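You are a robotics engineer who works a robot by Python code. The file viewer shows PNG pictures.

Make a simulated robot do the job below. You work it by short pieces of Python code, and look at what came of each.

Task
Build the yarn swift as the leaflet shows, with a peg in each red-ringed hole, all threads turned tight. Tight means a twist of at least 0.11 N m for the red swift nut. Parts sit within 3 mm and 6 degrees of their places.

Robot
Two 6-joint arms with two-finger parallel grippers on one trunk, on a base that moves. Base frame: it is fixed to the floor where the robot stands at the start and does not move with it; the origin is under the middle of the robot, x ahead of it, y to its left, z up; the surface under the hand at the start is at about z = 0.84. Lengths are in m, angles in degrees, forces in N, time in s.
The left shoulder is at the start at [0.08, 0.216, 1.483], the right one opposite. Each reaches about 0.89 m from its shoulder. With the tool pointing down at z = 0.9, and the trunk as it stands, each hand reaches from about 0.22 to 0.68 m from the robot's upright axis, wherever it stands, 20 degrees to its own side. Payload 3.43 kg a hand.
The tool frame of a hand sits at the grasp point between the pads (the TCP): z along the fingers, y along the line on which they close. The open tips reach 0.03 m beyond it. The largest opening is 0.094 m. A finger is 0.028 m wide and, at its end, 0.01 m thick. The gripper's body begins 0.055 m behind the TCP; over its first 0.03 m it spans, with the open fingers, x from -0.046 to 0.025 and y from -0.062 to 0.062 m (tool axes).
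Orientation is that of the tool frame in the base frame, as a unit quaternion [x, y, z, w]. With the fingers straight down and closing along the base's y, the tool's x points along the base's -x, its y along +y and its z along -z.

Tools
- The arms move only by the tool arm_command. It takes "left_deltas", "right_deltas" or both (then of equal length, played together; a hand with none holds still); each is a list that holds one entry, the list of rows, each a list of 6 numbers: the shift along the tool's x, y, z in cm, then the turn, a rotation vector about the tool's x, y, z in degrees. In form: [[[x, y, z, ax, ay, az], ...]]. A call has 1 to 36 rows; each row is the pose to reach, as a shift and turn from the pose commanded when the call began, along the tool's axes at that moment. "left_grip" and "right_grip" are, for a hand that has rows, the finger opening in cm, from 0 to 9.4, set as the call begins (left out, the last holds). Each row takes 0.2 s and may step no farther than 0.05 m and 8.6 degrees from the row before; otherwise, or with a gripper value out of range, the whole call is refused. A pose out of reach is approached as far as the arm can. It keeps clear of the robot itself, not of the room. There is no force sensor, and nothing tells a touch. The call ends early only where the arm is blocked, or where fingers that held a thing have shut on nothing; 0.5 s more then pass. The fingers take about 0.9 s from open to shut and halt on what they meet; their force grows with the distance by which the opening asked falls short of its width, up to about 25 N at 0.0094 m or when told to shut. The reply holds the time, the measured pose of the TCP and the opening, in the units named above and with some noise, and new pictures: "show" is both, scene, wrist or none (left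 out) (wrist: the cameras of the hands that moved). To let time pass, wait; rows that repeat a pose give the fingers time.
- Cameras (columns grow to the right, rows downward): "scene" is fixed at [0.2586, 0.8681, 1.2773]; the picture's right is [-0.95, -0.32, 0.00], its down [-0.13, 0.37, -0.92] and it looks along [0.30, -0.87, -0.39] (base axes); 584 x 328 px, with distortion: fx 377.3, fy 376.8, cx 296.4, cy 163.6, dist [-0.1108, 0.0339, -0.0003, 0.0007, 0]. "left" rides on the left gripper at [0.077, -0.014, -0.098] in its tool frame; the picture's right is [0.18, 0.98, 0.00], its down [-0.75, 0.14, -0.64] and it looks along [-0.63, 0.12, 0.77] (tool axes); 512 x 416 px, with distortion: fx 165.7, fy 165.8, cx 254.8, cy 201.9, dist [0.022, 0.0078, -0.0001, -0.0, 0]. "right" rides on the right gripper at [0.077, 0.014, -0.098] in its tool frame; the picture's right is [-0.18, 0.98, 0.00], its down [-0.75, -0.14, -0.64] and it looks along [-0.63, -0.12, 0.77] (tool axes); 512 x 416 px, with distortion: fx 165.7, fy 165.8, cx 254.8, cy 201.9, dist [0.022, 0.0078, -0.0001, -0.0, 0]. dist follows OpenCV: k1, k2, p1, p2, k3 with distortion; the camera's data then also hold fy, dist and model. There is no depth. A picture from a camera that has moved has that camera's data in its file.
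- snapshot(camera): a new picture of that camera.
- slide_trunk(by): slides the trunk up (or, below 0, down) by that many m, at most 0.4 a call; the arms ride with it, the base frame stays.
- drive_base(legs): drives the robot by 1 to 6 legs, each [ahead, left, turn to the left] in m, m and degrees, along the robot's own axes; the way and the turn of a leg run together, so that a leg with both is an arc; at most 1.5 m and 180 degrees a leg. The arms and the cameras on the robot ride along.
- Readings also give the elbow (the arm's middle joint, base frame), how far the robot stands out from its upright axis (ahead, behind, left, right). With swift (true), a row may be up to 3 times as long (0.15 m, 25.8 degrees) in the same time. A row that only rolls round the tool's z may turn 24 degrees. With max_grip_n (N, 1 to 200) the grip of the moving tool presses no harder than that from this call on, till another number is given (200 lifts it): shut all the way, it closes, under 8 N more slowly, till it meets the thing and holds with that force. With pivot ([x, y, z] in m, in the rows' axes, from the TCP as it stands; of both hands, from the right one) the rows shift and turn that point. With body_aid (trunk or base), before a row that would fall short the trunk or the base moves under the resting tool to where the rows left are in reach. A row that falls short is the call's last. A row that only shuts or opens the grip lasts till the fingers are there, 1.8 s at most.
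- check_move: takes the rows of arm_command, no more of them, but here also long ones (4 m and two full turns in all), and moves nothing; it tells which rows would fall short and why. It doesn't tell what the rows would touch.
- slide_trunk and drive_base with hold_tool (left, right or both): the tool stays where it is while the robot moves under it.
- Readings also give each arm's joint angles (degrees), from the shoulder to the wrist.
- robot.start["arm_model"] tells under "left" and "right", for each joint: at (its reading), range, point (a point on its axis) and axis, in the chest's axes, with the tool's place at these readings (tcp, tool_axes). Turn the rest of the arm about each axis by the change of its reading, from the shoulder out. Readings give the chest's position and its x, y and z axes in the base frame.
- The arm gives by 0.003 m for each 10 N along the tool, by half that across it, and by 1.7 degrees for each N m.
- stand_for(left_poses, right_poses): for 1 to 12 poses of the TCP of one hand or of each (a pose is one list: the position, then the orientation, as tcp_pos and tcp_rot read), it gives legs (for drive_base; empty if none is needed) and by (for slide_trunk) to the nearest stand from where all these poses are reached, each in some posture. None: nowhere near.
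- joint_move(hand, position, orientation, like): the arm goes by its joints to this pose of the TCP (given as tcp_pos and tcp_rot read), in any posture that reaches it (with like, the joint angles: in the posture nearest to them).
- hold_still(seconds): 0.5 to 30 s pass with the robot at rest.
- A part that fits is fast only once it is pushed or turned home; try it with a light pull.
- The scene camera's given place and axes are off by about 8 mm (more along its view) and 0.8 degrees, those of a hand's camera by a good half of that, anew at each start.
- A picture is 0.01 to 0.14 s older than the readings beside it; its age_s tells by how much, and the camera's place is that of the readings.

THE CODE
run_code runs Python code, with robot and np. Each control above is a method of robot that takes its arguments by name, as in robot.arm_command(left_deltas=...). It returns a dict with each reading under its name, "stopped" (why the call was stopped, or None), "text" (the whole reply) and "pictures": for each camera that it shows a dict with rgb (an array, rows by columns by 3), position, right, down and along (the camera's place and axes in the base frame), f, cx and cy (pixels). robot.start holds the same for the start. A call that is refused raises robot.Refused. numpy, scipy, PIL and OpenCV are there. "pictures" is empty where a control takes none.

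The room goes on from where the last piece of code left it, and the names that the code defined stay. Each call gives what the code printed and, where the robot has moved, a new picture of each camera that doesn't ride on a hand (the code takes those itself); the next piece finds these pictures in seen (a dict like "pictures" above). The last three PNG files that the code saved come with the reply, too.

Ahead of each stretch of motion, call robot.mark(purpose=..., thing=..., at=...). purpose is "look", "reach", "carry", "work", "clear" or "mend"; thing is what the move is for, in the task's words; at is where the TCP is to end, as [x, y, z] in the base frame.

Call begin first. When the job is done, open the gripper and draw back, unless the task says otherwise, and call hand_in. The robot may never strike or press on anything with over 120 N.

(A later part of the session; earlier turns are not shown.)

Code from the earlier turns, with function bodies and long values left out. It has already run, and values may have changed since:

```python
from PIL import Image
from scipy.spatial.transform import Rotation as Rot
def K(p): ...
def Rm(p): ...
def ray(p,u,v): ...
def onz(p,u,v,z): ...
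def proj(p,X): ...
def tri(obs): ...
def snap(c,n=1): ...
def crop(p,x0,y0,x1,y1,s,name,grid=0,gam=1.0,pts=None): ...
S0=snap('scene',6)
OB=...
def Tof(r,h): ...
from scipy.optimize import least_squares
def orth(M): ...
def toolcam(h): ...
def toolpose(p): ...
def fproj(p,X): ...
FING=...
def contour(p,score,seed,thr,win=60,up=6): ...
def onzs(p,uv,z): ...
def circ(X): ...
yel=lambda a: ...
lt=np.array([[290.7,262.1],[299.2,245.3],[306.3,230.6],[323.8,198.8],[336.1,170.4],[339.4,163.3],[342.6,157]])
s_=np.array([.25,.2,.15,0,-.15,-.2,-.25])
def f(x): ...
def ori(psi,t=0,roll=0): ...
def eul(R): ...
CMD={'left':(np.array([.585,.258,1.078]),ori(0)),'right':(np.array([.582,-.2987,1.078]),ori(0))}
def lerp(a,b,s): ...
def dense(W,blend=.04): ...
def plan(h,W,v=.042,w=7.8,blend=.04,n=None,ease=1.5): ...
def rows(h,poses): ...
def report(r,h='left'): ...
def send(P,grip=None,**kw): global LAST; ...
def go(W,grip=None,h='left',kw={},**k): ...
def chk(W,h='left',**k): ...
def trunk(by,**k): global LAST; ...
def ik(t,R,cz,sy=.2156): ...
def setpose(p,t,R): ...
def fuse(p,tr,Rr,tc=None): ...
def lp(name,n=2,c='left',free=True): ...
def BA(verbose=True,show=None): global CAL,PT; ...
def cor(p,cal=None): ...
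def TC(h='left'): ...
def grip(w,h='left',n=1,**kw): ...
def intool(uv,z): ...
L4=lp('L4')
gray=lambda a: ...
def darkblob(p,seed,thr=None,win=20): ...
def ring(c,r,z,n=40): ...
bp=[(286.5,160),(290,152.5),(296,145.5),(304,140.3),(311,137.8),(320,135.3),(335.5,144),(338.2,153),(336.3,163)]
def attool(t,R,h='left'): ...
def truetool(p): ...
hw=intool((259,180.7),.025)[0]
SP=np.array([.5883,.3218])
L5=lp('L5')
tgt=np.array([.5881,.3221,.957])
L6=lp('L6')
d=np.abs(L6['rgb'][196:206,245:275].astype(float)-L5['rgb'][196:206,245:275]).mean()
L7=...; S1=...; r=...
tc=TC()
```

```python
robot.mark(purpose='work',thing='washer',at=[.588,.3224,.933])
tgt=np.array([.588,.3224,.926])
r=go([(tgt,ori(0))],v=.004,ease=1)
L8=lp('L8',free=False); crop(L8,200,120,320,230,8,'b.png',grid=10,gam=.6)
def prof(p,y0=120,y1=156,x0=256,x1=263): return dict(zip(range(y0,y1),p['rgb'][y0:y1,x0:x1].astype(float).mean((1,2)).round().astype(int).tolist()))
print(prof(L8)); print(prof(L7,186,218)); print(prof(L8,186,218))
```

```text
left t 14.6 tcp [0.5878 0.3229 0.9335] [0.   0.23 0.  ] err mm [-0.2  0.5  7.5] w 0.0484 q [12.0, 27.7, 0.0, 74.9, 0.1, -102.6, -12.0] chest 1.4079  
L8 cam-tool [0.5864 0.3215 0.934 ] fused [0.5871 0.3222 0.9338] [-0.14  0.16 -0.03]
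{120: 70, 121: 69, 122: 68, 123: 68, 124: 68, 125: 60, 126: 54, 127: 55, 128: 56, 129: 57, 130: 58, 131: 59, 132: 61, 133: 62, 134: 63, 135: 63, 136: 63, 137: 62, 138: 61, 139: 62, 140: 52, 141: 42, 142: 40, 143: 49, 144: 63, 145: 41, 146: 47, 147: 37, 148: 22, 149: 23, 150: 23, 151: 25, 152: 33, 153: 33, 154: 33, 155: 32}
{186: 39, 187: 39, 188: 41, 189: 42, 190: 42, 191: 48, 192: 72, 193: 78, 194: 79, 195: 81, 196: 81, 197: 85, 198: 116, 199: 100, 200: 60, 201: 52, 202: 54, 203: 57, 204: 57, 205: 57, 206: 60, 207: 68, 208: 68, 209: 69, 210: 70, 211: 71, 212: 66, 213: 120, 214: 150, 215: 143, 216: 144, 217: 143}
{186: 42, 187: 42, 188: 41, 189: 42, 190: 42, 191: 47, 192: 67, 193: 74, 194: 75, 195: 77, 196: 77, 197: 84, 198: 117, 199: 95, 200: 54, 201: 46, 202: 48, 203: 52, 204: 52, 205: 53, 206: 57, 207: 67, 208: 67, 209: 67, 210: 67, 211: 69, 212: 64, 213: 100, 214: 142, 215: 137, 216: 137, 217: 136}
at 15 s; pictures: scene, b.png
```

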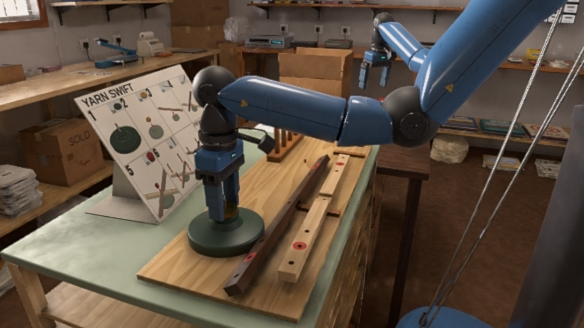

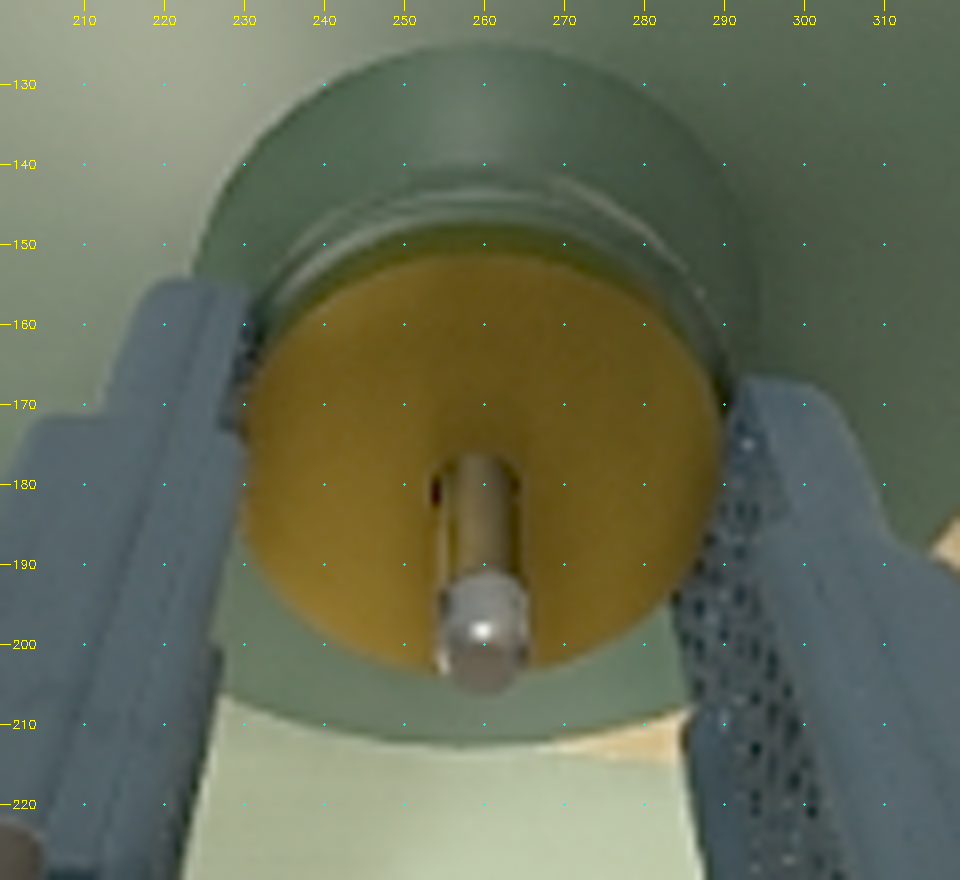

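```python
robot.mark(purpose='work',thing='washer',at=[.588,.3224,.9355])
r=go([((.588,.3224,.9358),ori(0))],v=.005,ease=1)
L9=lp('L9',free=False); crop(L9,200,120,320,230,8,'b.png',grid=10,gam=.6)
print(prof(L9)); print(prof(L9,186,218))
```

```text
left t 15.6 tcp [0.5877 0.3237 0.9362] [0.   0.23 0.  ] err mm [-0.3  1.3  0.4] w 0.0484 q [11.9, 27.5, 0.0, 75.9, 0.1, -103.2, -12.0] chest 1.4075  
L9 cam-tool [0.5863 0.3235 0.9355] fused [0.587  0.3236 0.9358] [-0.06  0.14  0.01]
{120: 73, 121: 72, 122: 71, 123: 71, 124: 61, 125: 55, 126: 58, 127: 58, 128: 61, 129: 62, 130: 63, 131: 64, 132: 65, 133: 65, 134: 66, 135: 67, 136: 67, 137: 66, 138: 70, 139: 42, 140: 43, 141: 40, 142: 95, 143: 44, 144: 40, 145: 42, 146: 42, 147: 34, 148: 24, 149: 25, 150: 24, 151: 27, 152: 35, 153: 35, 154: 35, 155: 35}
{186: 47, 187: 47, 188: 45, 189: 52, 190: 70, 191: 73, 192: 81, 193: 85, 194: 88, 195: 108, 196: 119, 197: 83, 198: 55, 199: 58, 200: 59, 201: 60, 202: 59, 203: 56, 204: 60, 205: 69, 206: 69, 207: 70, 208: 71, 209: 74, 210: 73, 211: 78, 212: 137, 213: 144, 214: 141, 215: 142, 216: 144, 217: 147}
at 16 s; pictures: scene, b.png
```

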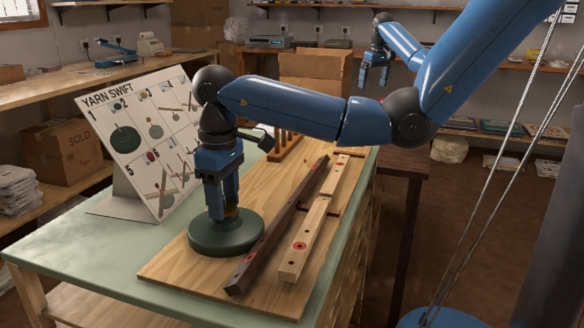

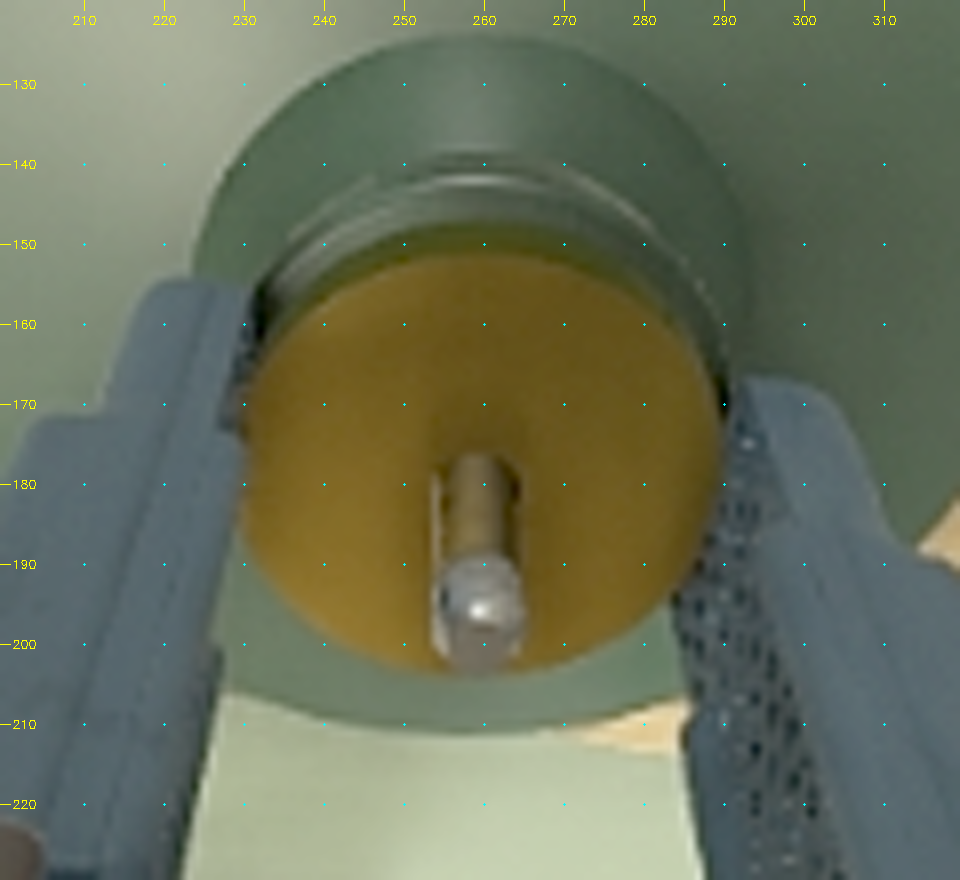

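```python
def fitlight():
    def f(x):
        d=np.array([x[3],1,x[4]]);d/=np.linalg.norm(d);X=x[:3]+s_[:,None]*d;e=(X[6]-PT['lt_R3'])/np.array([.002,.002,.004]);X[3,2]-=.008
        return np.r_[(fproj(cor(S0),X)-lt).ravel(),e]
    return least_squares(f,[.44,.17,.87,0,0]).x
xl=fitlight();print(xl)
robot.mark(purpose='carry',thing='washer',at=[.588,.3224,.933])
r=go([((.588,.3224,.930),ori(0))],v=.005,ease=.8)
robot.mark(purpose='clear',thing='washer',at=[.588,.3224,.993])
r=send({'left':[(np.array([.588,.3224,.933]),ori(0))]*2},grip=.062)
trunk(.06)
L10=lp('L10'); crop(L10,180,60,340,220,6,'a.png',grid=10,gam=.6)
robot.mark(purpose='reach',thing='light arm',at=[.438,.168,.891])
W=[((.51,.25,.99),ori(45)),((.438,.168,.945),ori(93.2,2.1))]
chk(W)
r=go(W,grip=.044,blend=.08)
L11=lp('L11'); crop(L11,0,0,512,260,3,'b.png',grid=20,gam=.8)
```

```text
[ 0.4382  0.1538  0.8753 -0.0574  0.0353]
left t 16.3 tcp [0.5878 0.3223 0.9337] [0.   0.23 0.  ] err mm [-0.2 -0.1  3.7] w 0.0484 q [11.9, 27.7, 0.0, 75.2, 0.1, -102.6, -12.0] chest 1.4093  
left t 17.0 tcp [0.5881 0.3221 0.9334] [0.   0.23 0.  ] err mm [ 0.1 -0.3  0.4] w 0.0626 q [11.9, 27.6, 0.0, 75.4, 0.0, -102.7, -12.0] chest 1.4072  
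left t 18.3 tcp [0.5874 0.3228 0.9939] [0.   0.23 0.  ] err mm [-0.6  0.4  0.9] w 0.0626 q [11.8, 27.6, 0.0, 75.2, 0.0, -102.6, -11.9] chest 1.4681  
right t 18.3 tcp [ 0.4501 -0.5702  1.0625] [-40.     8.02   0.11] err mm [ 0.1 -0.2 -0.5] w 0.094 q [44.0, 24.5, 0.0, 92.7, 0.6, -109.2, -3.7] chest 1.4681  
L10 cam-tool [0.5876 0.3202 0.9931] fused [0.5877 0.3218 0.9933] [-0.14  0.16 -0.07]
every row is in reach
left t 21.4 tcp [0.4379 0.168  0.9449] [93.33  2.02 -0.14] err mm [-0.1  0.  -0.1] w 0.0445 q [-8.8, 1.3, 0.0, 103.1, -2.2, -104.7, 101.5] chest 1.4681  
L11 cam-tool [0.4372 0.1681 0.9446] fused [0.4377 0.168  0.9448] [93.29  2.04 -0.15]
at 21 s; pictures: scene, a.png, b.png
```

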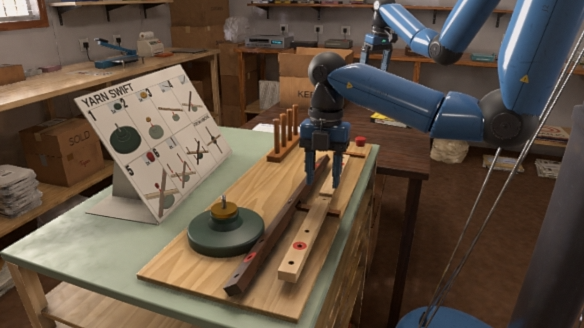

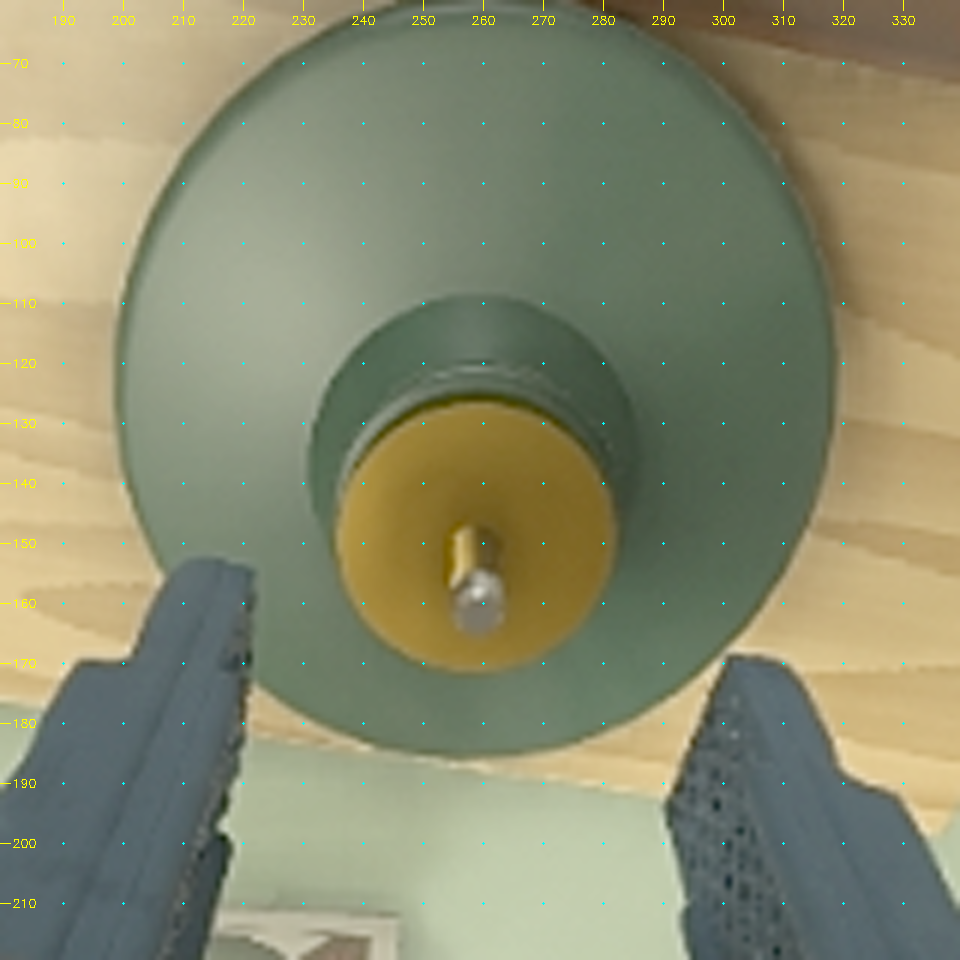

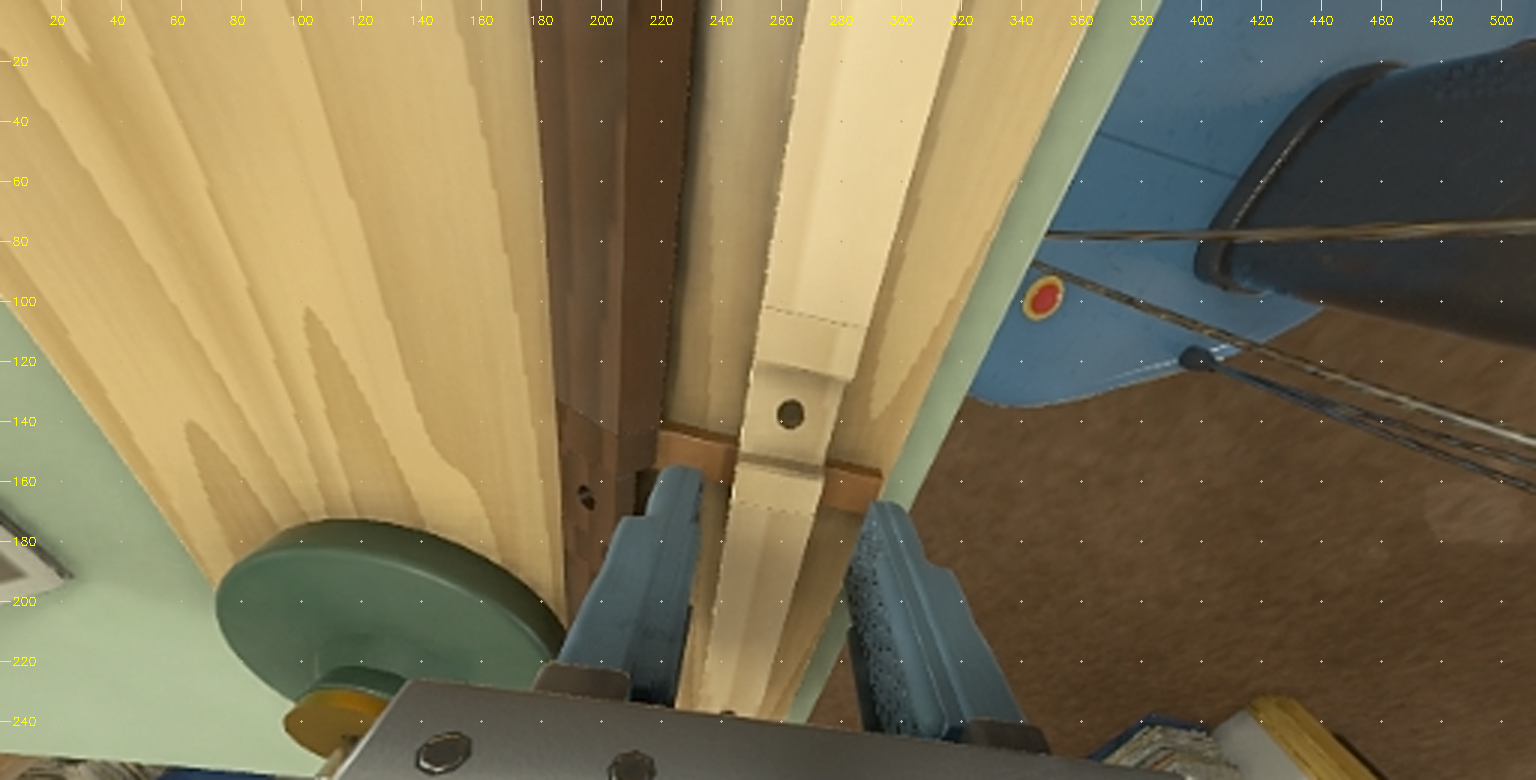

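```python
crop(L11,170,95,310,195,10,'a.png',grid=10,gam=.8,pts=fproj(cor(L11),np.array([PT['dk_c'],xl[:3]-[0,0,.008]])))
crop(S0,280,180,345,225,18,'b.png',grid=10,gam=.8)
```

```text
at 21 s; pictures: a.png, b.png
```

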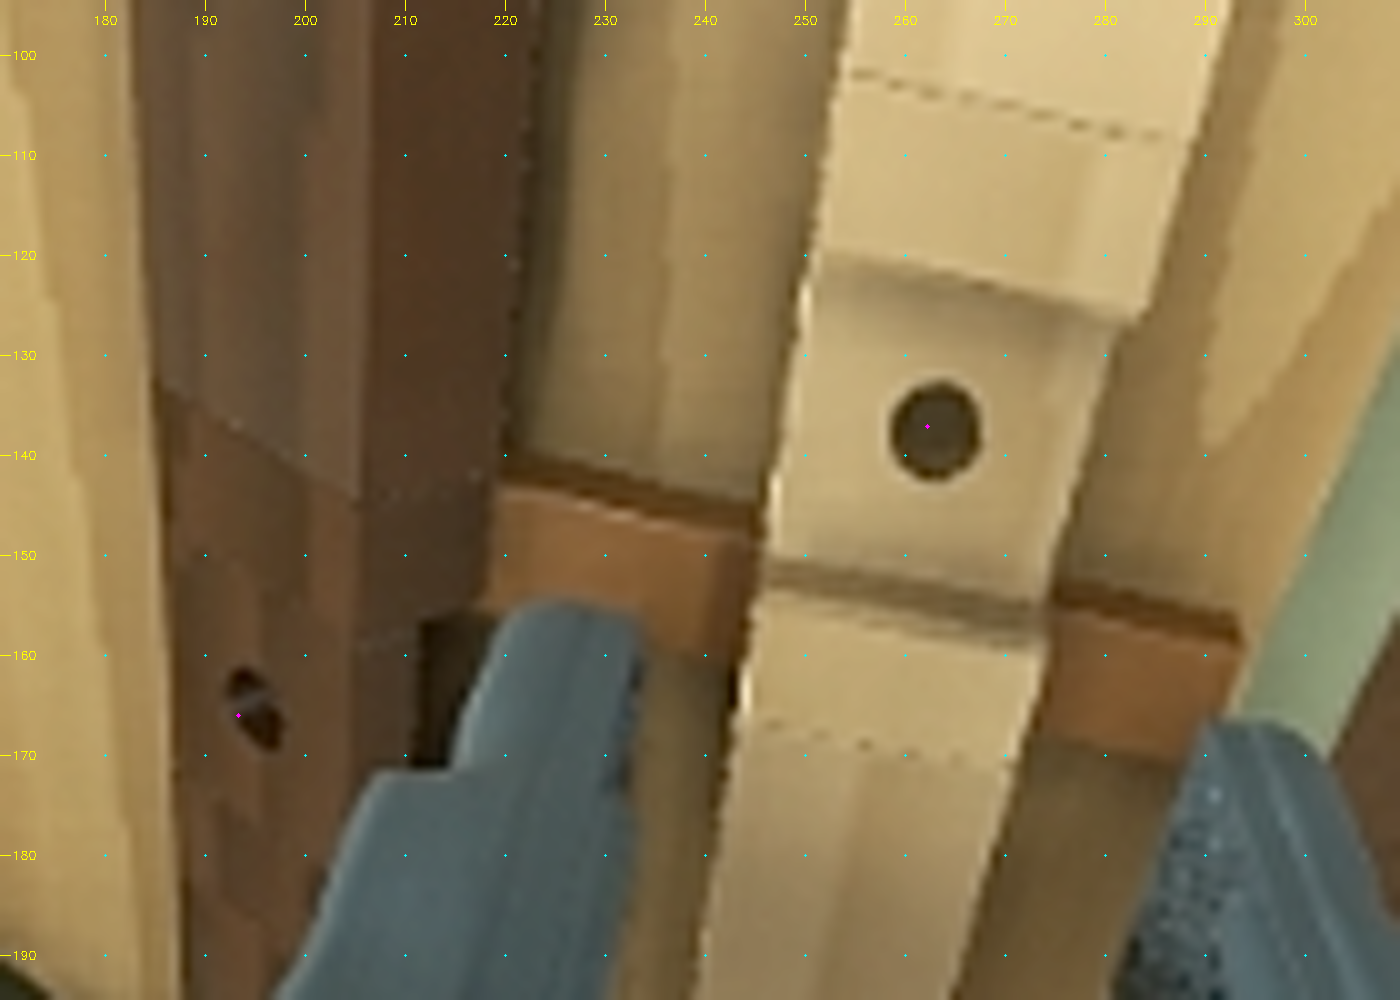

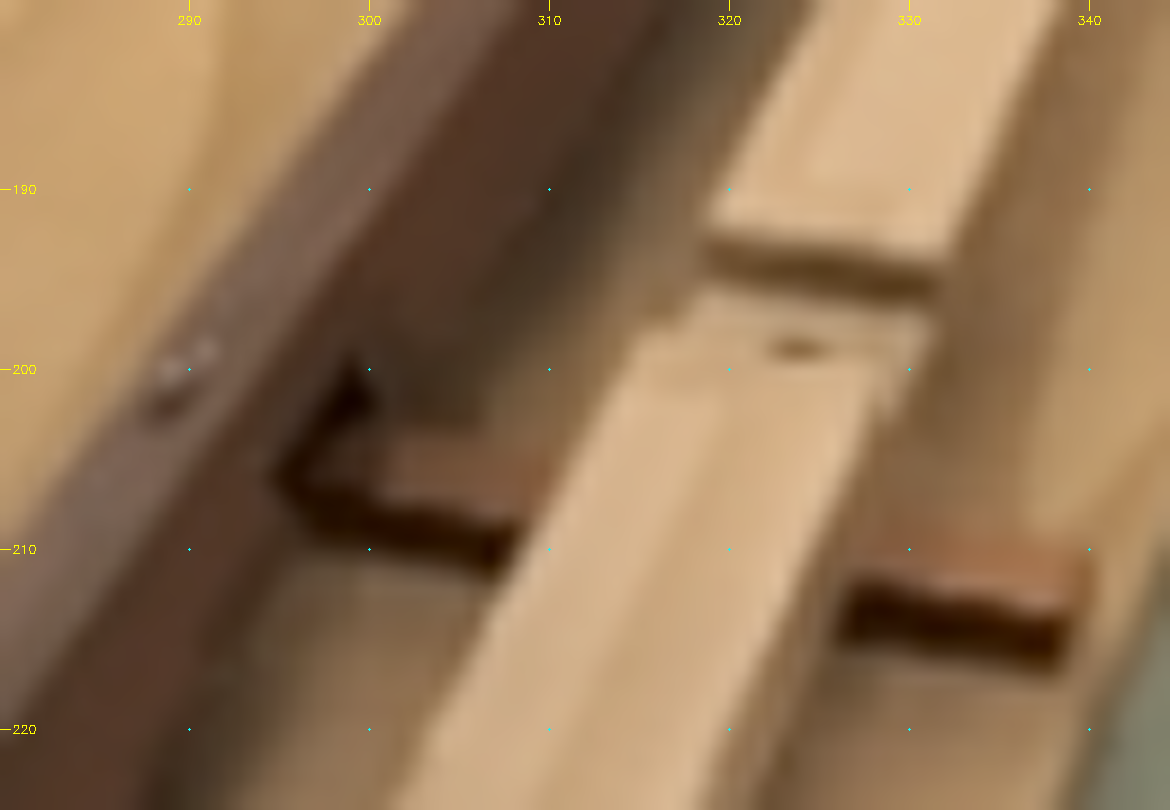

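```python
OB['dk_c'].append((L11,195,165.5))
OB['lt_c']=[(L11,263.1,137.6),(S0,323.9,198.9)]
OB['lt_n1']=[(L11,250.7,119.5),(S0,318.7,192.7)]
OB['lt_n2']=[(L11,283.8,126.5),(S0,332.2,193.8)]
OB['lt_n3']=[(L11,245,155.5),(S0,315,197.8)]
OB['lt_n4']=[(L11,273.7,159.7),(S0,328.5,199.5)]
OB['sl_a']=[(L11,293.7,159),(S0,340.3,208.7)]
FING['left']+=[((.014,-.0222,.03),(233.7,156.7)),((.014,.0222,.03),(290.3,166.5))]
BA(show=['lt','sl','dk_c','spin'])
print(onzs(cor(L11),[(268.5,0),(317.5,10),(239.3,194),(264.5,194)],.873))
print(circ(onzs(cor(L11),darkblob(L11,(263,137.6))[2],PT['lt_c'][2])))
```

```text
cost 29.833306047819868 124
{'scene': array([ 0.009 ,  0.0069,  0.0081,  0.0063,  0.0085, -0.0033]), 'left': array([-0.0029, -0.0006,  0.0113, -0.0111,  0.0054,  0.0028]), 'right': array([-0.004 ,  0.0039,  0.0009,  0.0034, -0.0043,  0.0055])} sd [0.0004 0.0005 0.0005 0.0033 0.0023 0.0012]
fing [ 0.3 -0.2  0.4  0.3  0.5 -0.1 -0.2  1.4  0.2 -0.2  0.  -0.7 -0.8  1.   0.5 -0.3 -0.5 -0.2]
spin_top [0.5875 0.3213 0.9339] [0.8 0.8 1.4] [0. 0.]
spin_bot [0.5879 0.322  0.9008] [0.9 0.9 1.5] [0.5 0.4]
dk_c [0.5017 0.1986 0.8731] [0.4 0.4 1. ] [0.3 0.2 0.2 0.3]
dk_cornLa [0.5105 0.4741 0.863 ] [0.8 1.4 1.3] [0.  0.1 0.1]
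dk_cornLb [0.4861 0.4743 0.8792] [0.8 1.4 1.4] [0.3 0.2]
dk_cornLc [0.4761 0.4737 0.8659] [0.9 1.4 1.4] [0.2 0.2]
dk_cornRa [ 0.5173 -0.0759  0.8646] [0.5 0.6 1.4] [0.3 0.2 0.1]
dk_cornRb [ 0.4941 -0.0749  0.8775] [0.5 0.6 1.4] [0.3 0.2 0.2]
dk_cornRc [ 0.4836 -0.0757  0.8652] [0.7 1.6 4.8] [0.1 0.1]
dk_cornRd [ 0.5069 -0.0759  0.8501] [0.5 0.7 1.5] [0.3 0.2 0.1]
lt_cornRa [ 0.4691 -0.1197  0.8648] [0.5 0.5 1.6] [0.1 0.1 0.2]
lt_cornRb [ 0.4389 -0.1216  0.8649] [0.5 0.5 1.6] [0.4 0.2 0.4]
lt_R3 [ 0.4524 -0.0955  0.8663] [0.5 0.6 1.5] [0.  0.2]
lt_c [0.4374 0.1541 0.8664] [0.6 0.7 1.4] [0.1 0.2]
lt_n1 [0.4533 0.1395 0.8719] [0.5 0.6 1.4] [0. 0.]
lt_n2 [0.4228 0.1376 0.8732] [0.6 0.6 1.4] [0.  0.1]
lt_n3 [0.4516 0.1724 0.8762] [0.5 0.7 1.3] [0.1 0.2]
lt_n4 [0.4221 0.1698 0.8759] [0.6 0.8 1.3] [0.1 0.3]
sl_a [0.3963 0.1715 0.8587] [0.7 0.8 1.4] [0.1 0.3]
[[0.4574 0.0728 0.873 ]
 [0.4267 0.0695 0.873 ]
 [0.4481 0.2254 0.873 ]
 [0.418  0.2176 0.873 ]]
(array([0.4375, 0.1543, 0.0046]), np.float64(0.0001510233344643452))
at 21 s; pictures: none, as the robot has not moved
```

```python
g=np.array([.4366,.167,.891]);Rg=ori(93.4,2.1)
robot.mark(purpose='reach',thing='light arm',at=list(g))
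r=go([(g,Rg)],v=.022)
r=grip(0)
L12=lp('L12'); crop(L12,180,100,340,240,7,'a.png',grid=10,gam=.8)
```

```text
left t 22.6 tcp [0.4372 0.1653 0.8922] [93.48  2.11  0.1 ] err mm [ 0.6 -1.7  1.2] w 0.0443 q [-9.0, 0.9, 0.0, 93.9, -2.0, -95.3, 102.3] chest 1.4681  
left t 23.5 tcp [0.4371 0.1649 0.8922] [93.65  2.11 -0.07] err mm [ 0.5 -2.1  1.2] w 0.0299 q [-9.1, 0.8, 0.0, 94.1, -2.1, -95.2, 102.5] chest 1.4681  
L12 cam-tool [0.4366 0.166  0.8901] fused [0.4368 0.166  0.8911] [93.62  2.   -0.09]
at 24 s; pictures: scene, a.png
```

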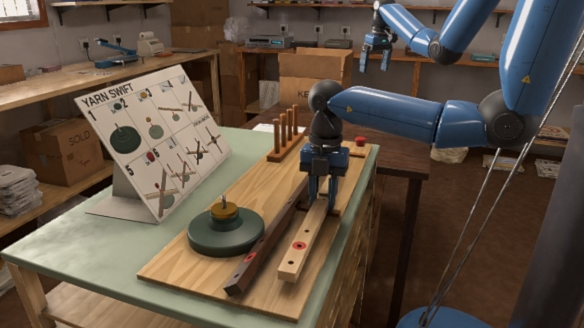

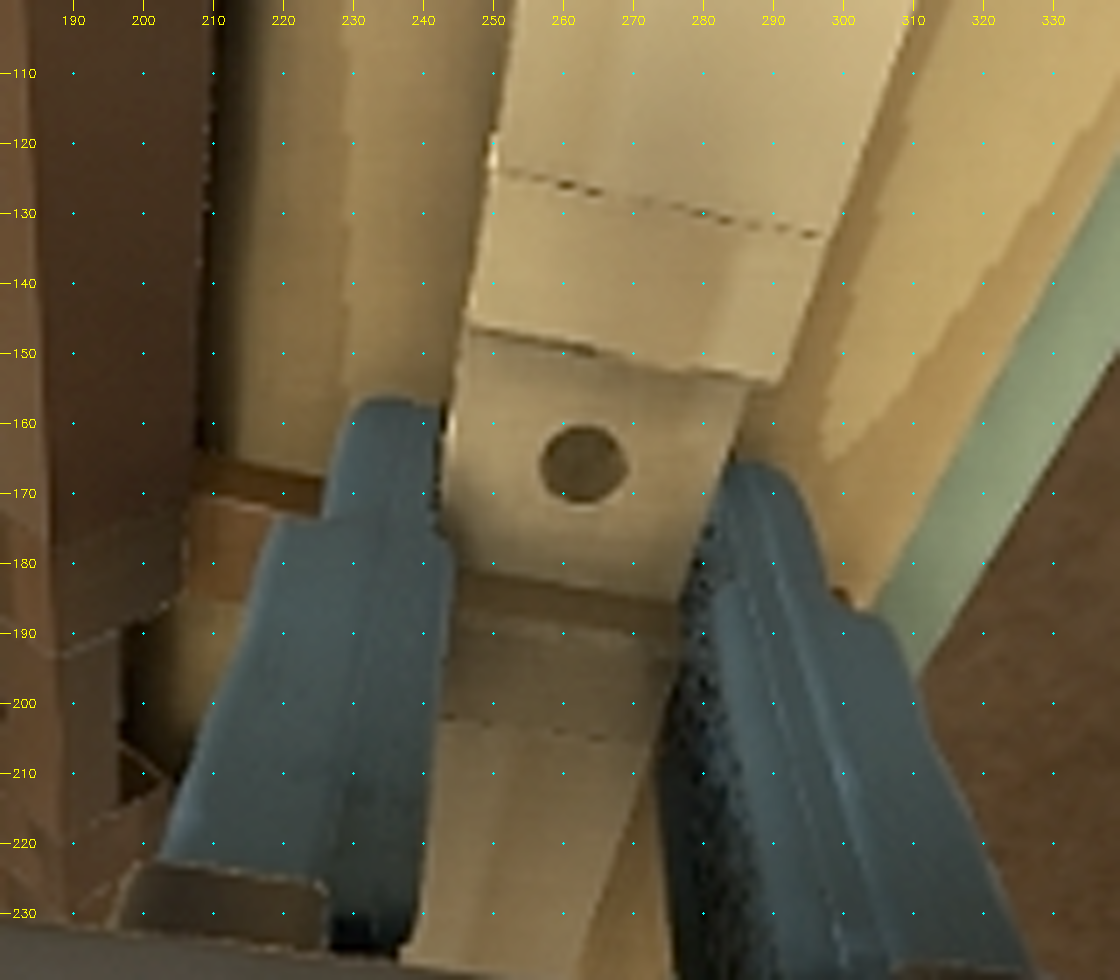

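```python
t,R=truetool(L12); print(R.T@(PT['lt_c']-t), intool((262.7,165.8),.0245))
robot.mark(purpose='carry',thing='light arm',at=[.5837,.3347,.94])
W=[((.4366,.167,.965),ori(93.4,0)),((.545,.318,.978),ori(110))]
chk(W)
r=go(W,v=.03,blend=.035)
L13=lp('L13'); crop(L13,150,100,320,240,7,'a.png',grid=10,gam=.8,pts=fproj(cor(L13),np.r_[ring(SP,.004,.935,16),ring(SP,.025,.907)]))
```

```text
[0.0128 0.0001 0.0242] [[0.0131 0.0002 0.0245]]
every row is in reach
left t 26.1 tcp [0.5449 0.3186 0.9788] [110.04  -0.24  -0.45] err mm [-0.1  0.6  0.8] w 0.0299 q [12.6, 19.9, 0.0, 84.6, 0.2, -104.2, 97.5] chest 1.4681  
L13 cam-tool [0.5437 0.3184 0.9783] fused [0.5445 0.3183 0.9784] [110.01  -0.29  -0.36]
at 26 s; pictures: scene, a.png
```

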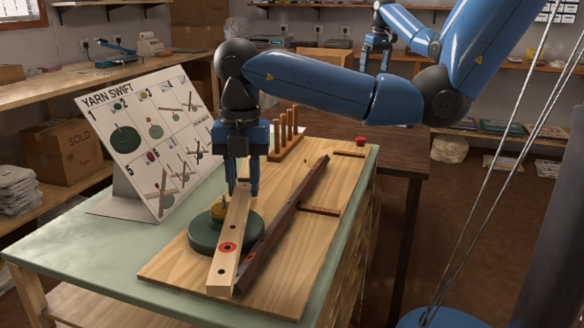

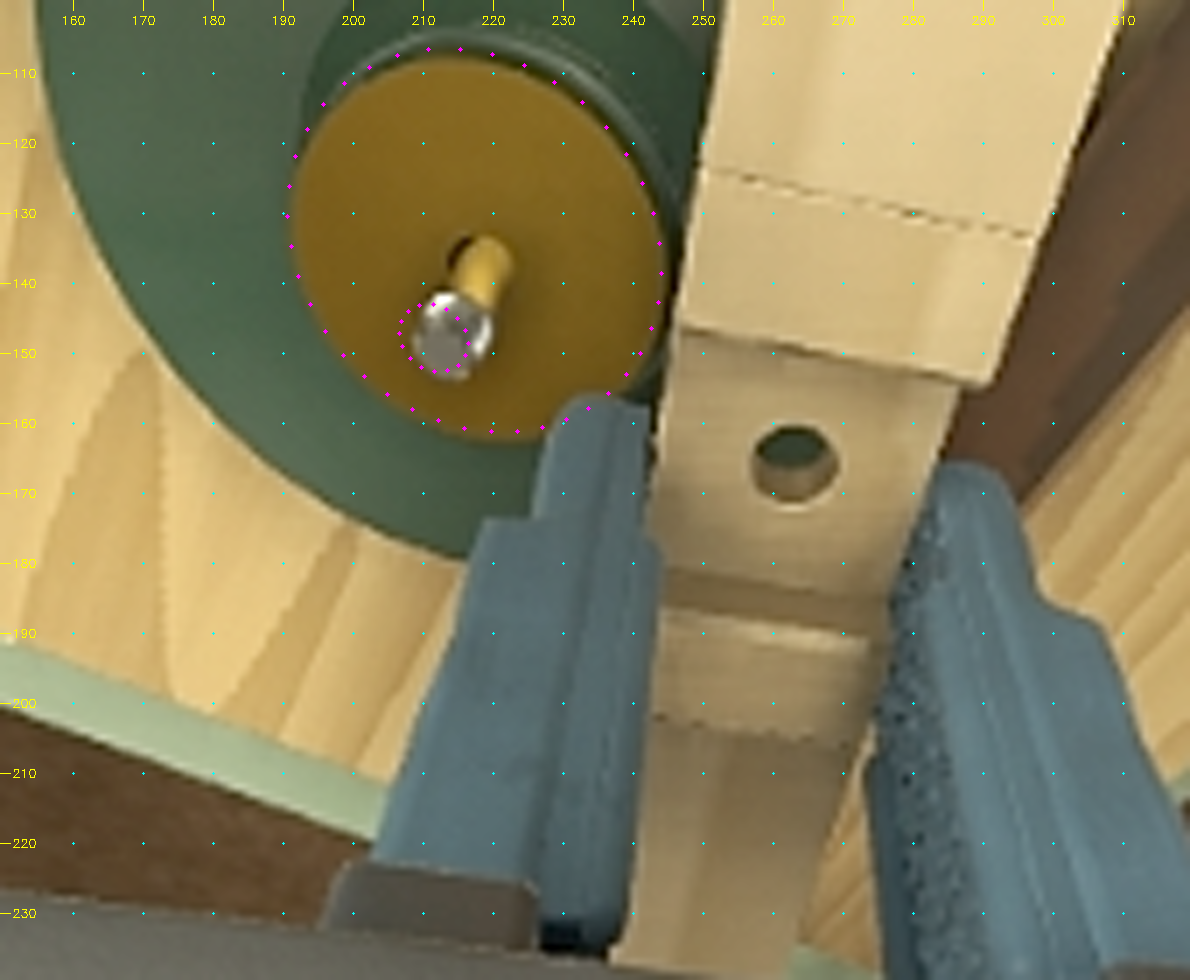

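```python
def tiles(L,name,hw=14,s=14,gam=.7):
    ims=[]
    for p,(u,v),pts in L:
        u,v=int(round(u)),int(round(v)); crop(p,u-hw,v-hw,u+hw,v+hw,s,'/tmp/t.bmp',grid=5,gam=gam,pts=pts); ims.append(np.array(Image.open('/tmp/t.bmp')))
    Image.fromarray(np.hstack(ims)).save(name)
OB['spin_top']=[(S0,223,195.3),(L4,320.7,178.8),(L10,259.2,161.9),(L13,212.9,149.0),(L7,259.8,202.2)]
OB.pop('spin_bot')
BA(show=['spin'])
X=PT['spin_top']
tiles([(p,(u,v),fproj(cor(p),ring(X,.004,X[2],16))) for p,u,v in OB['spin_top'][1:]],'a.png')
S2=lp('S2',4,'scene')
t,R=truetool(L13); hl=intool((262.7,165.8),.0243)[0]
HP=np.array([t+R@(hl+[-s,0,-.008]) for s in(.15,.2,.25)]); uv=fproj(cor(S2),HP)
print(uv,[darkblob(S2,u)[0] for u in uv])
print('spindle in tool',R.T@(X-t),hl)
```

```text
cost 31.352488273713497 129
{'scene': array([ 0.0093,  0.0051,  0.0058,  0.008 ,  0.0091, -0.0028]), 'left': array([-0.003 , -0.0007,  0.011 , -0.0097,  0.0049,  0.0026]), 'right': array([-0.004 ,  0.0037,  0.0005,  0.0047, -0.0041,  0.0056])} sd [0.0003 0.0004 0.0005 0.0031 0.0022 0.0011]
fing [ 0.5 -0.1  0.6  0.3  0.5 -0.1 -0.2  1.4  0.4 -0.   0.  -0.6 -0.8  1.   0.6 -0.2 -0.5 -0.1]
spin_top [0.5876 0.322  0.9355] [0.4 0.4 0.8] [0.  0.4 0.2 0.2 0.3]
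[[232.9123 226.9299]
 [227.9056 247.128 ]
 [222.0184 271.0454]] [array([232.1461, 226.5353]), array([226.9516, 246.9503]), array([220.9028, 271.2296])]
spindle in tool [ 0.011  -0.0411  0.0432] [0.0133 0.0001 0.0243]
at 26 s; pictures: a.png
```

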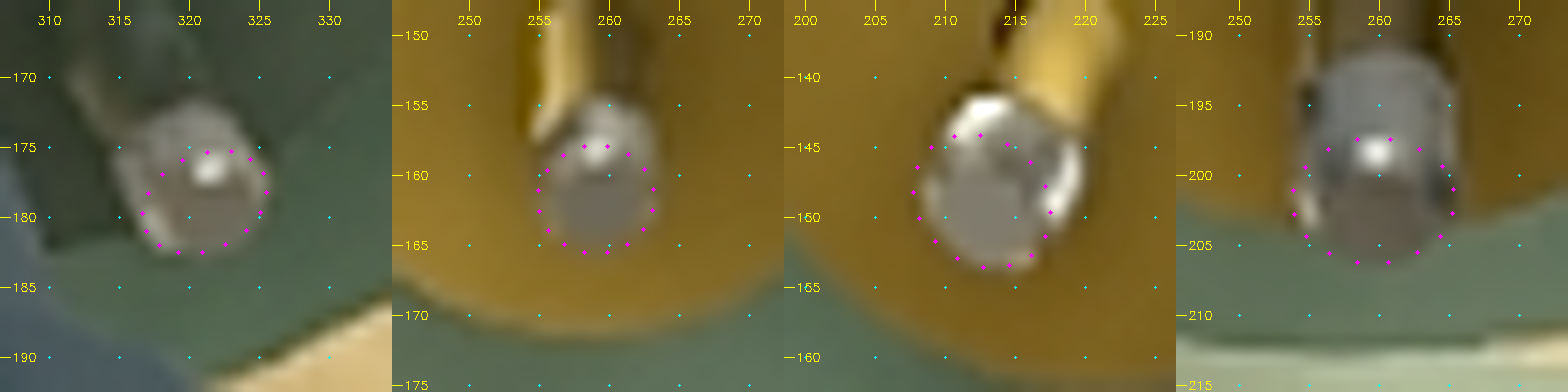

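```python
SP=PT['spin_top'][:2].copy()
hb=hl+[0,0,.008]
tgt=np.r_[SP,0]-R@hb+(CMD['left'][0]-t);tgt[2]=.971;print(tgt)
r=go([(tgt+[-.008,-.003,.005],ori(110)),(tgt,ori(110))],v=.02,blend=.01)
L14=lp('L14'); crop(L14,200,100,330,210,9,'a.png',grid=10,gam=.7,pts=fproj(cor(L14),np.r_[ring(SP,.004,.9355,16),ring(SP,.025,.908)]))
t,R=truetool(L14); print(t+R@hb)
```

```text
[0.583  0.3342 0.971 ]
left t 27.4 tcp [0.582  0.3347 0.9731] [110.04  -0.24  -0.45] err mm [-1.   0.5  2.1] w 0.0299 q [13.4, 26.6, 0.0, 73.1, 0.2, -99.5, 96.7] chest 1.4681  
L14 cam-tool [0.5827 0.3351 0.9724] fused [0.5826 0.3347 0.9722] [109.99  -0.31  -0.35]
[0.5873 0.3221 0.94  ]
at 27 s; pictures: scene, a.png
```

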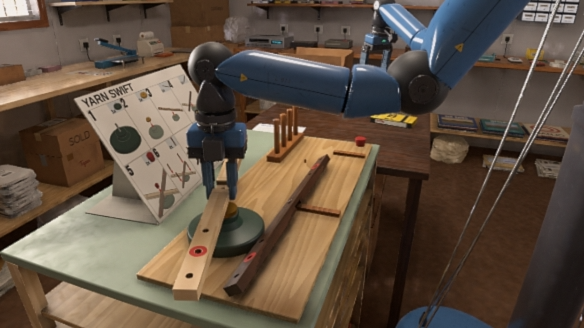

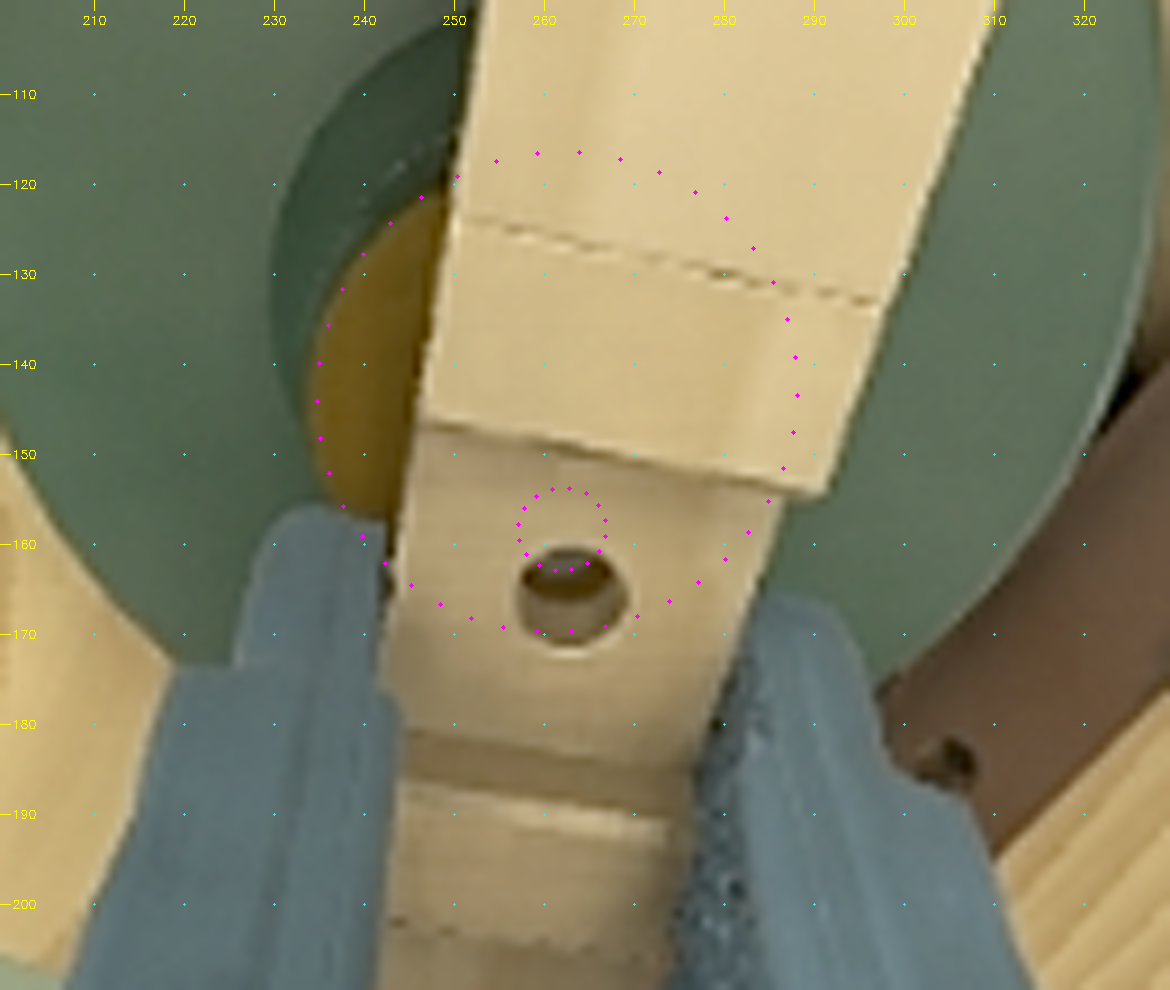

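```python
tgt=np.array([.5833,.3342,.96])
r=go([(tgt,ori(110))],v=.005,ease=1)
L15=lp('L15'); crop(L15,200,100,330,210,6,'a.png',grid=10,gam=.7)
if toolpose(L15)[0][2]-tgt[2]<.0017 and not r['stopped']:
    tgt[2]=.935
    r=go([(tgt,ori(110))],v=.008,ease=1)
    L16=lp('L16',free=False); crop(L16,200,100,330,210,8,'b.png',grid=10,gam=.7)
    S1=lp('S1',4,'scene'); crop(S1,185,170,275,240,12,'c.png',grid=10,gam=.7)
```

```text
left t 28.4 tcp [0.5821 0.3358 0.9613] [110.04  -0.22  -0.29] err mm [-1.2  1.6  1.3] w 0.0299 q [13.4, 26.8, 0.0, 70.8, 0.2, -97.3, 96.7] chest 1.4681  
L15 cam-tool [0.5829 0.3352 0.9606] fused [0.5828 0.3351 0.9606] [110.    -0.29  -0.3 ]
left t 29.9 tcp [0.5827 0.3356 0.9494] [109.95  -0.52  -1.06] err mm [-0.6  1.4 14.4] w 0.0298 q [13.5, 27.0, 0.0, 67.9, 0.4, -94.0, 96.5] chest 1.4684  
L16 cam-tool [0.5824 0.3355 0.948 ] fused [0.5826 0.3355 0.9487] [109.95  -0.55  -0.99]
at 30 s; pictures: scene, a.png, b.png, c.png
```

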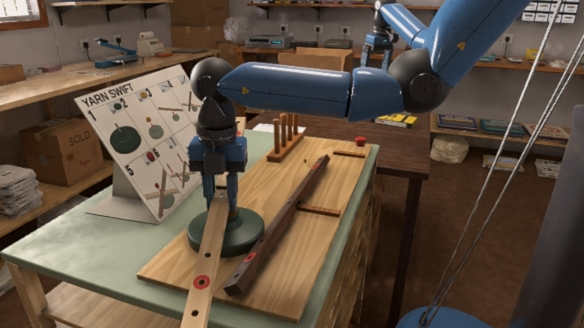

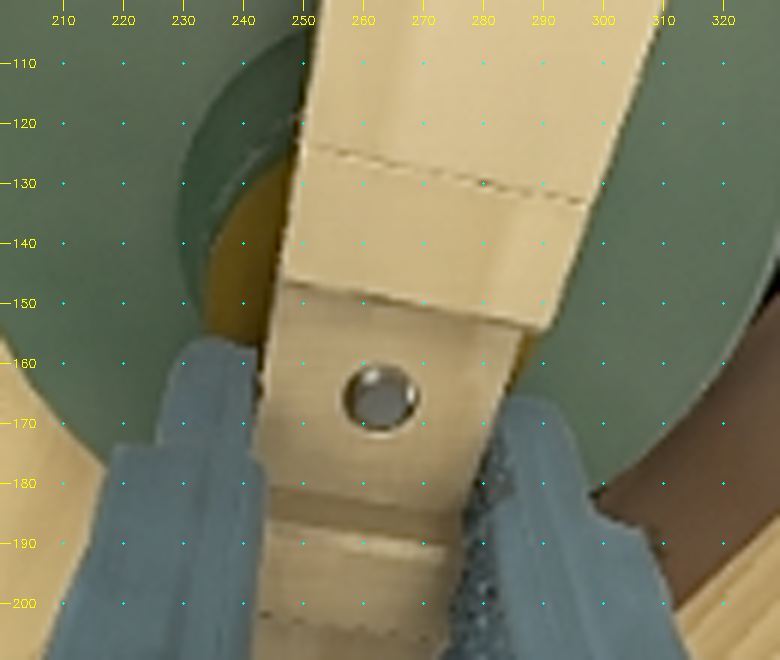

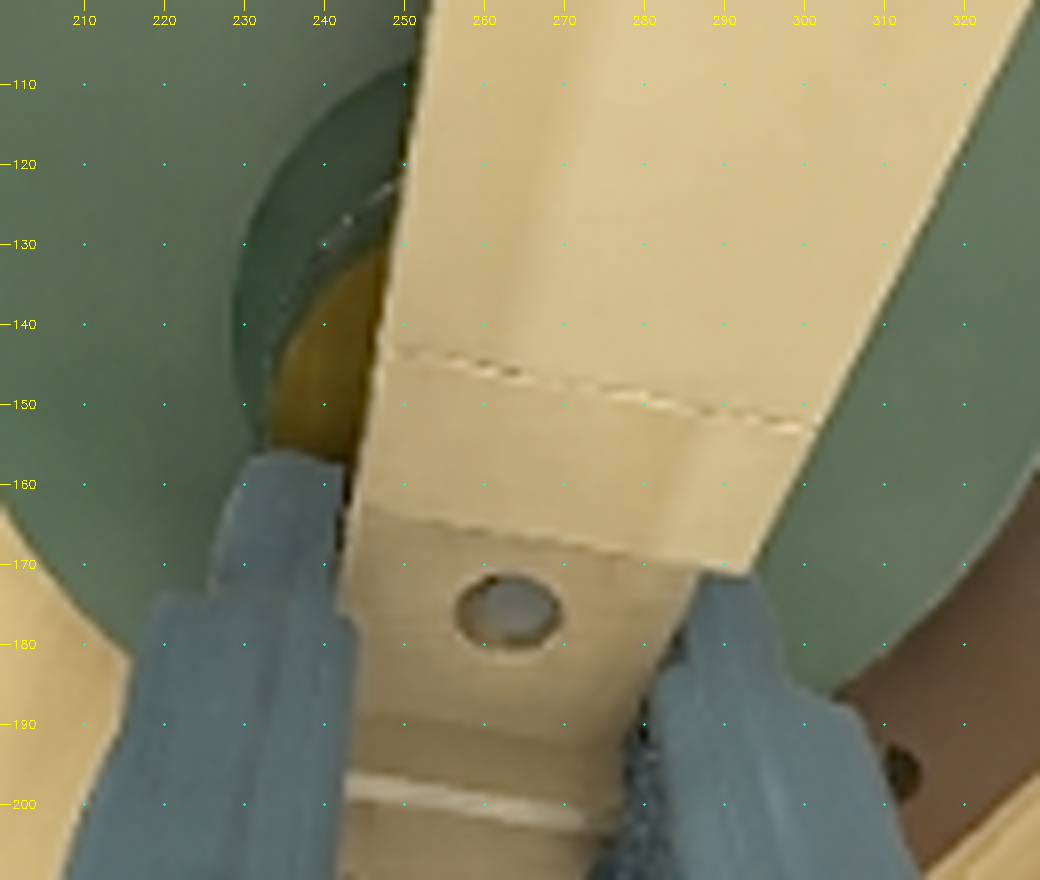

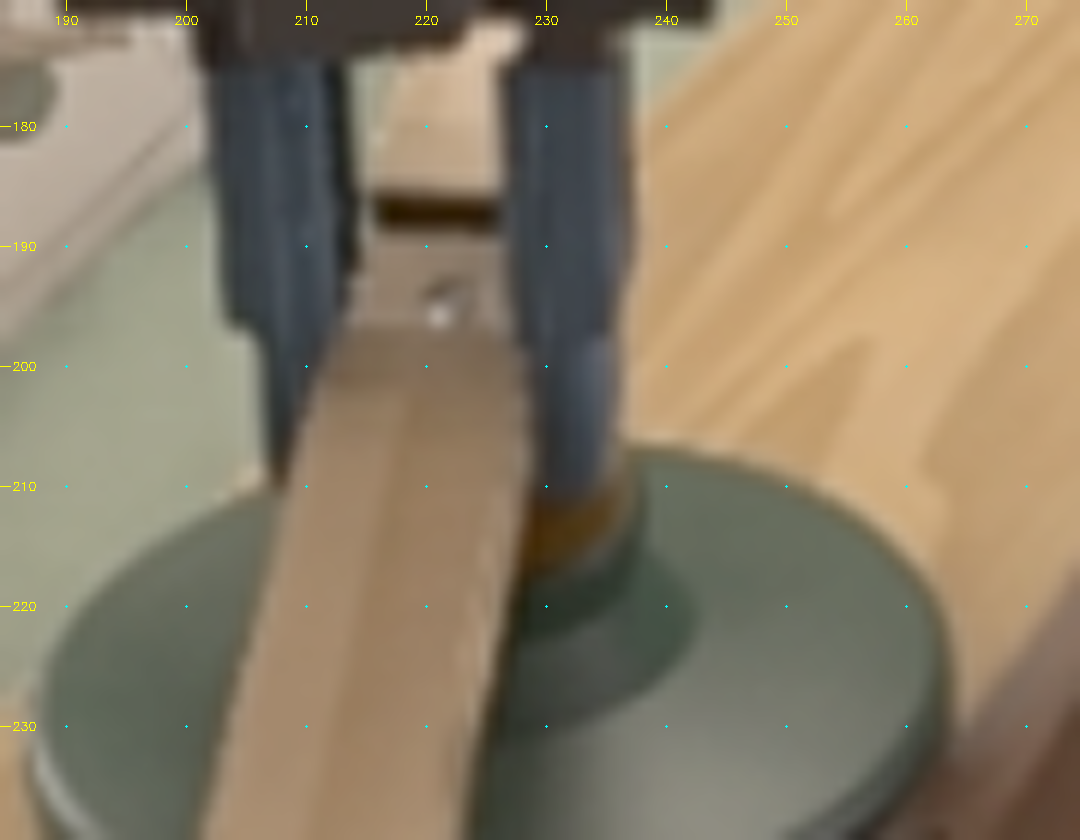

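```python
# arm frame: x along tool x, y across, z down; origin hole centre on notch floor
def pnp(cam,M,uv,x0):
    f=lambda x:(fproj(cam,x[:3]+M@Rot.from_rotvec(x[3:]).as_matrix().T)-np.array(uv)).ravel()
    s=least_squares(f,x0); return s.x[:3],np.degrees(s.x[3:]),s.fun.round(1)
uv0=[(262.7,165.8),(246.3,146),(291.3,154.7),(250,123.3),(298,133.3)]
M=np.r_[[intool(uv0[0],.0243)[0]],intool(uv0[1:],.0163)]-hl; print(M)
uv1=[(263.1,175.8),(244,162.5),(293.3,171.3),(247.3,142.7),(301.7,153)]
print(pnp(TC(),M,uv1,np.r_[hl,0,0,0]))
S3=lp('S3',6,'scene')
uvs=[darkblob(S3,u)[0] for u in((207,255.5),(201.5,282),(195,313))];print(uvs)
t,R=truetool(L16)
def f(x):
    Ra=R@Rot.from_rotvec(x[3:]).as_matrix();o=t+R@x[:3]
    return np.r_[(fproj(cor(L16),o+M@Ra.T)-uv1).ravel(),(fproj(cor(S3),o+np.array([[-s,0,-.008] for s in(.15,.2,.25)])@Ra.T)-uvs).ravel()]
s=least_squares(f,np.r_[hl,0,0,0]);print(s.x[:3],np.degrees(s.x[3:]),s.fun.round(1),'hole world',t+R@s.x[:3])
a=np.hstack([S0['rgb'][180:270,175:275],S3['rgb'][180:270,175:275]]);crop({'rgb':a},0,0,200,90,8,'a.png',grid=10,gam=.7)
tiles([(L15,(262.7,165.8),None),(L16,(263,176),fproj(cor(L16),ring(SP,.004,.9355,16)))],'b.png',s=22)
```

```text
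[[ 0.      0.      0.    ]
 [ 0.0158 -0.0146 -0.008 ]
 [ 0.0155  0.016  -0.008 ]
 [ 0.0297 -0.0145 -0.008 ]
 [ 0.0295  0.0156 -0.008 ]]
(array([0.0117, 0.0003, 0.0126]), array([-0.6543, 14.7152, -0.5105]), array([-0. , -0.1,  0.1,  0.2,  0. ,  0.2, -0. , -0.1, -0.1, -0.1]))
[array([207.2575, 254.6766]), array([201.3   , 281.7447]), array([194.5365, 312.7855])]
[ 0.0114 -0.0002  0.0114] [ 0.4609 12.193   0.31  ] [-0.7  1.  -0.   0.3 -0.   0.4  0.4 -0.8  0.2 -0.5  0.2  0.4  0.1  0.2 -0.  -0.1] hole world [0.5868 0.3249 0.9374]
at 30 s; pictures: a.png, b.png
```

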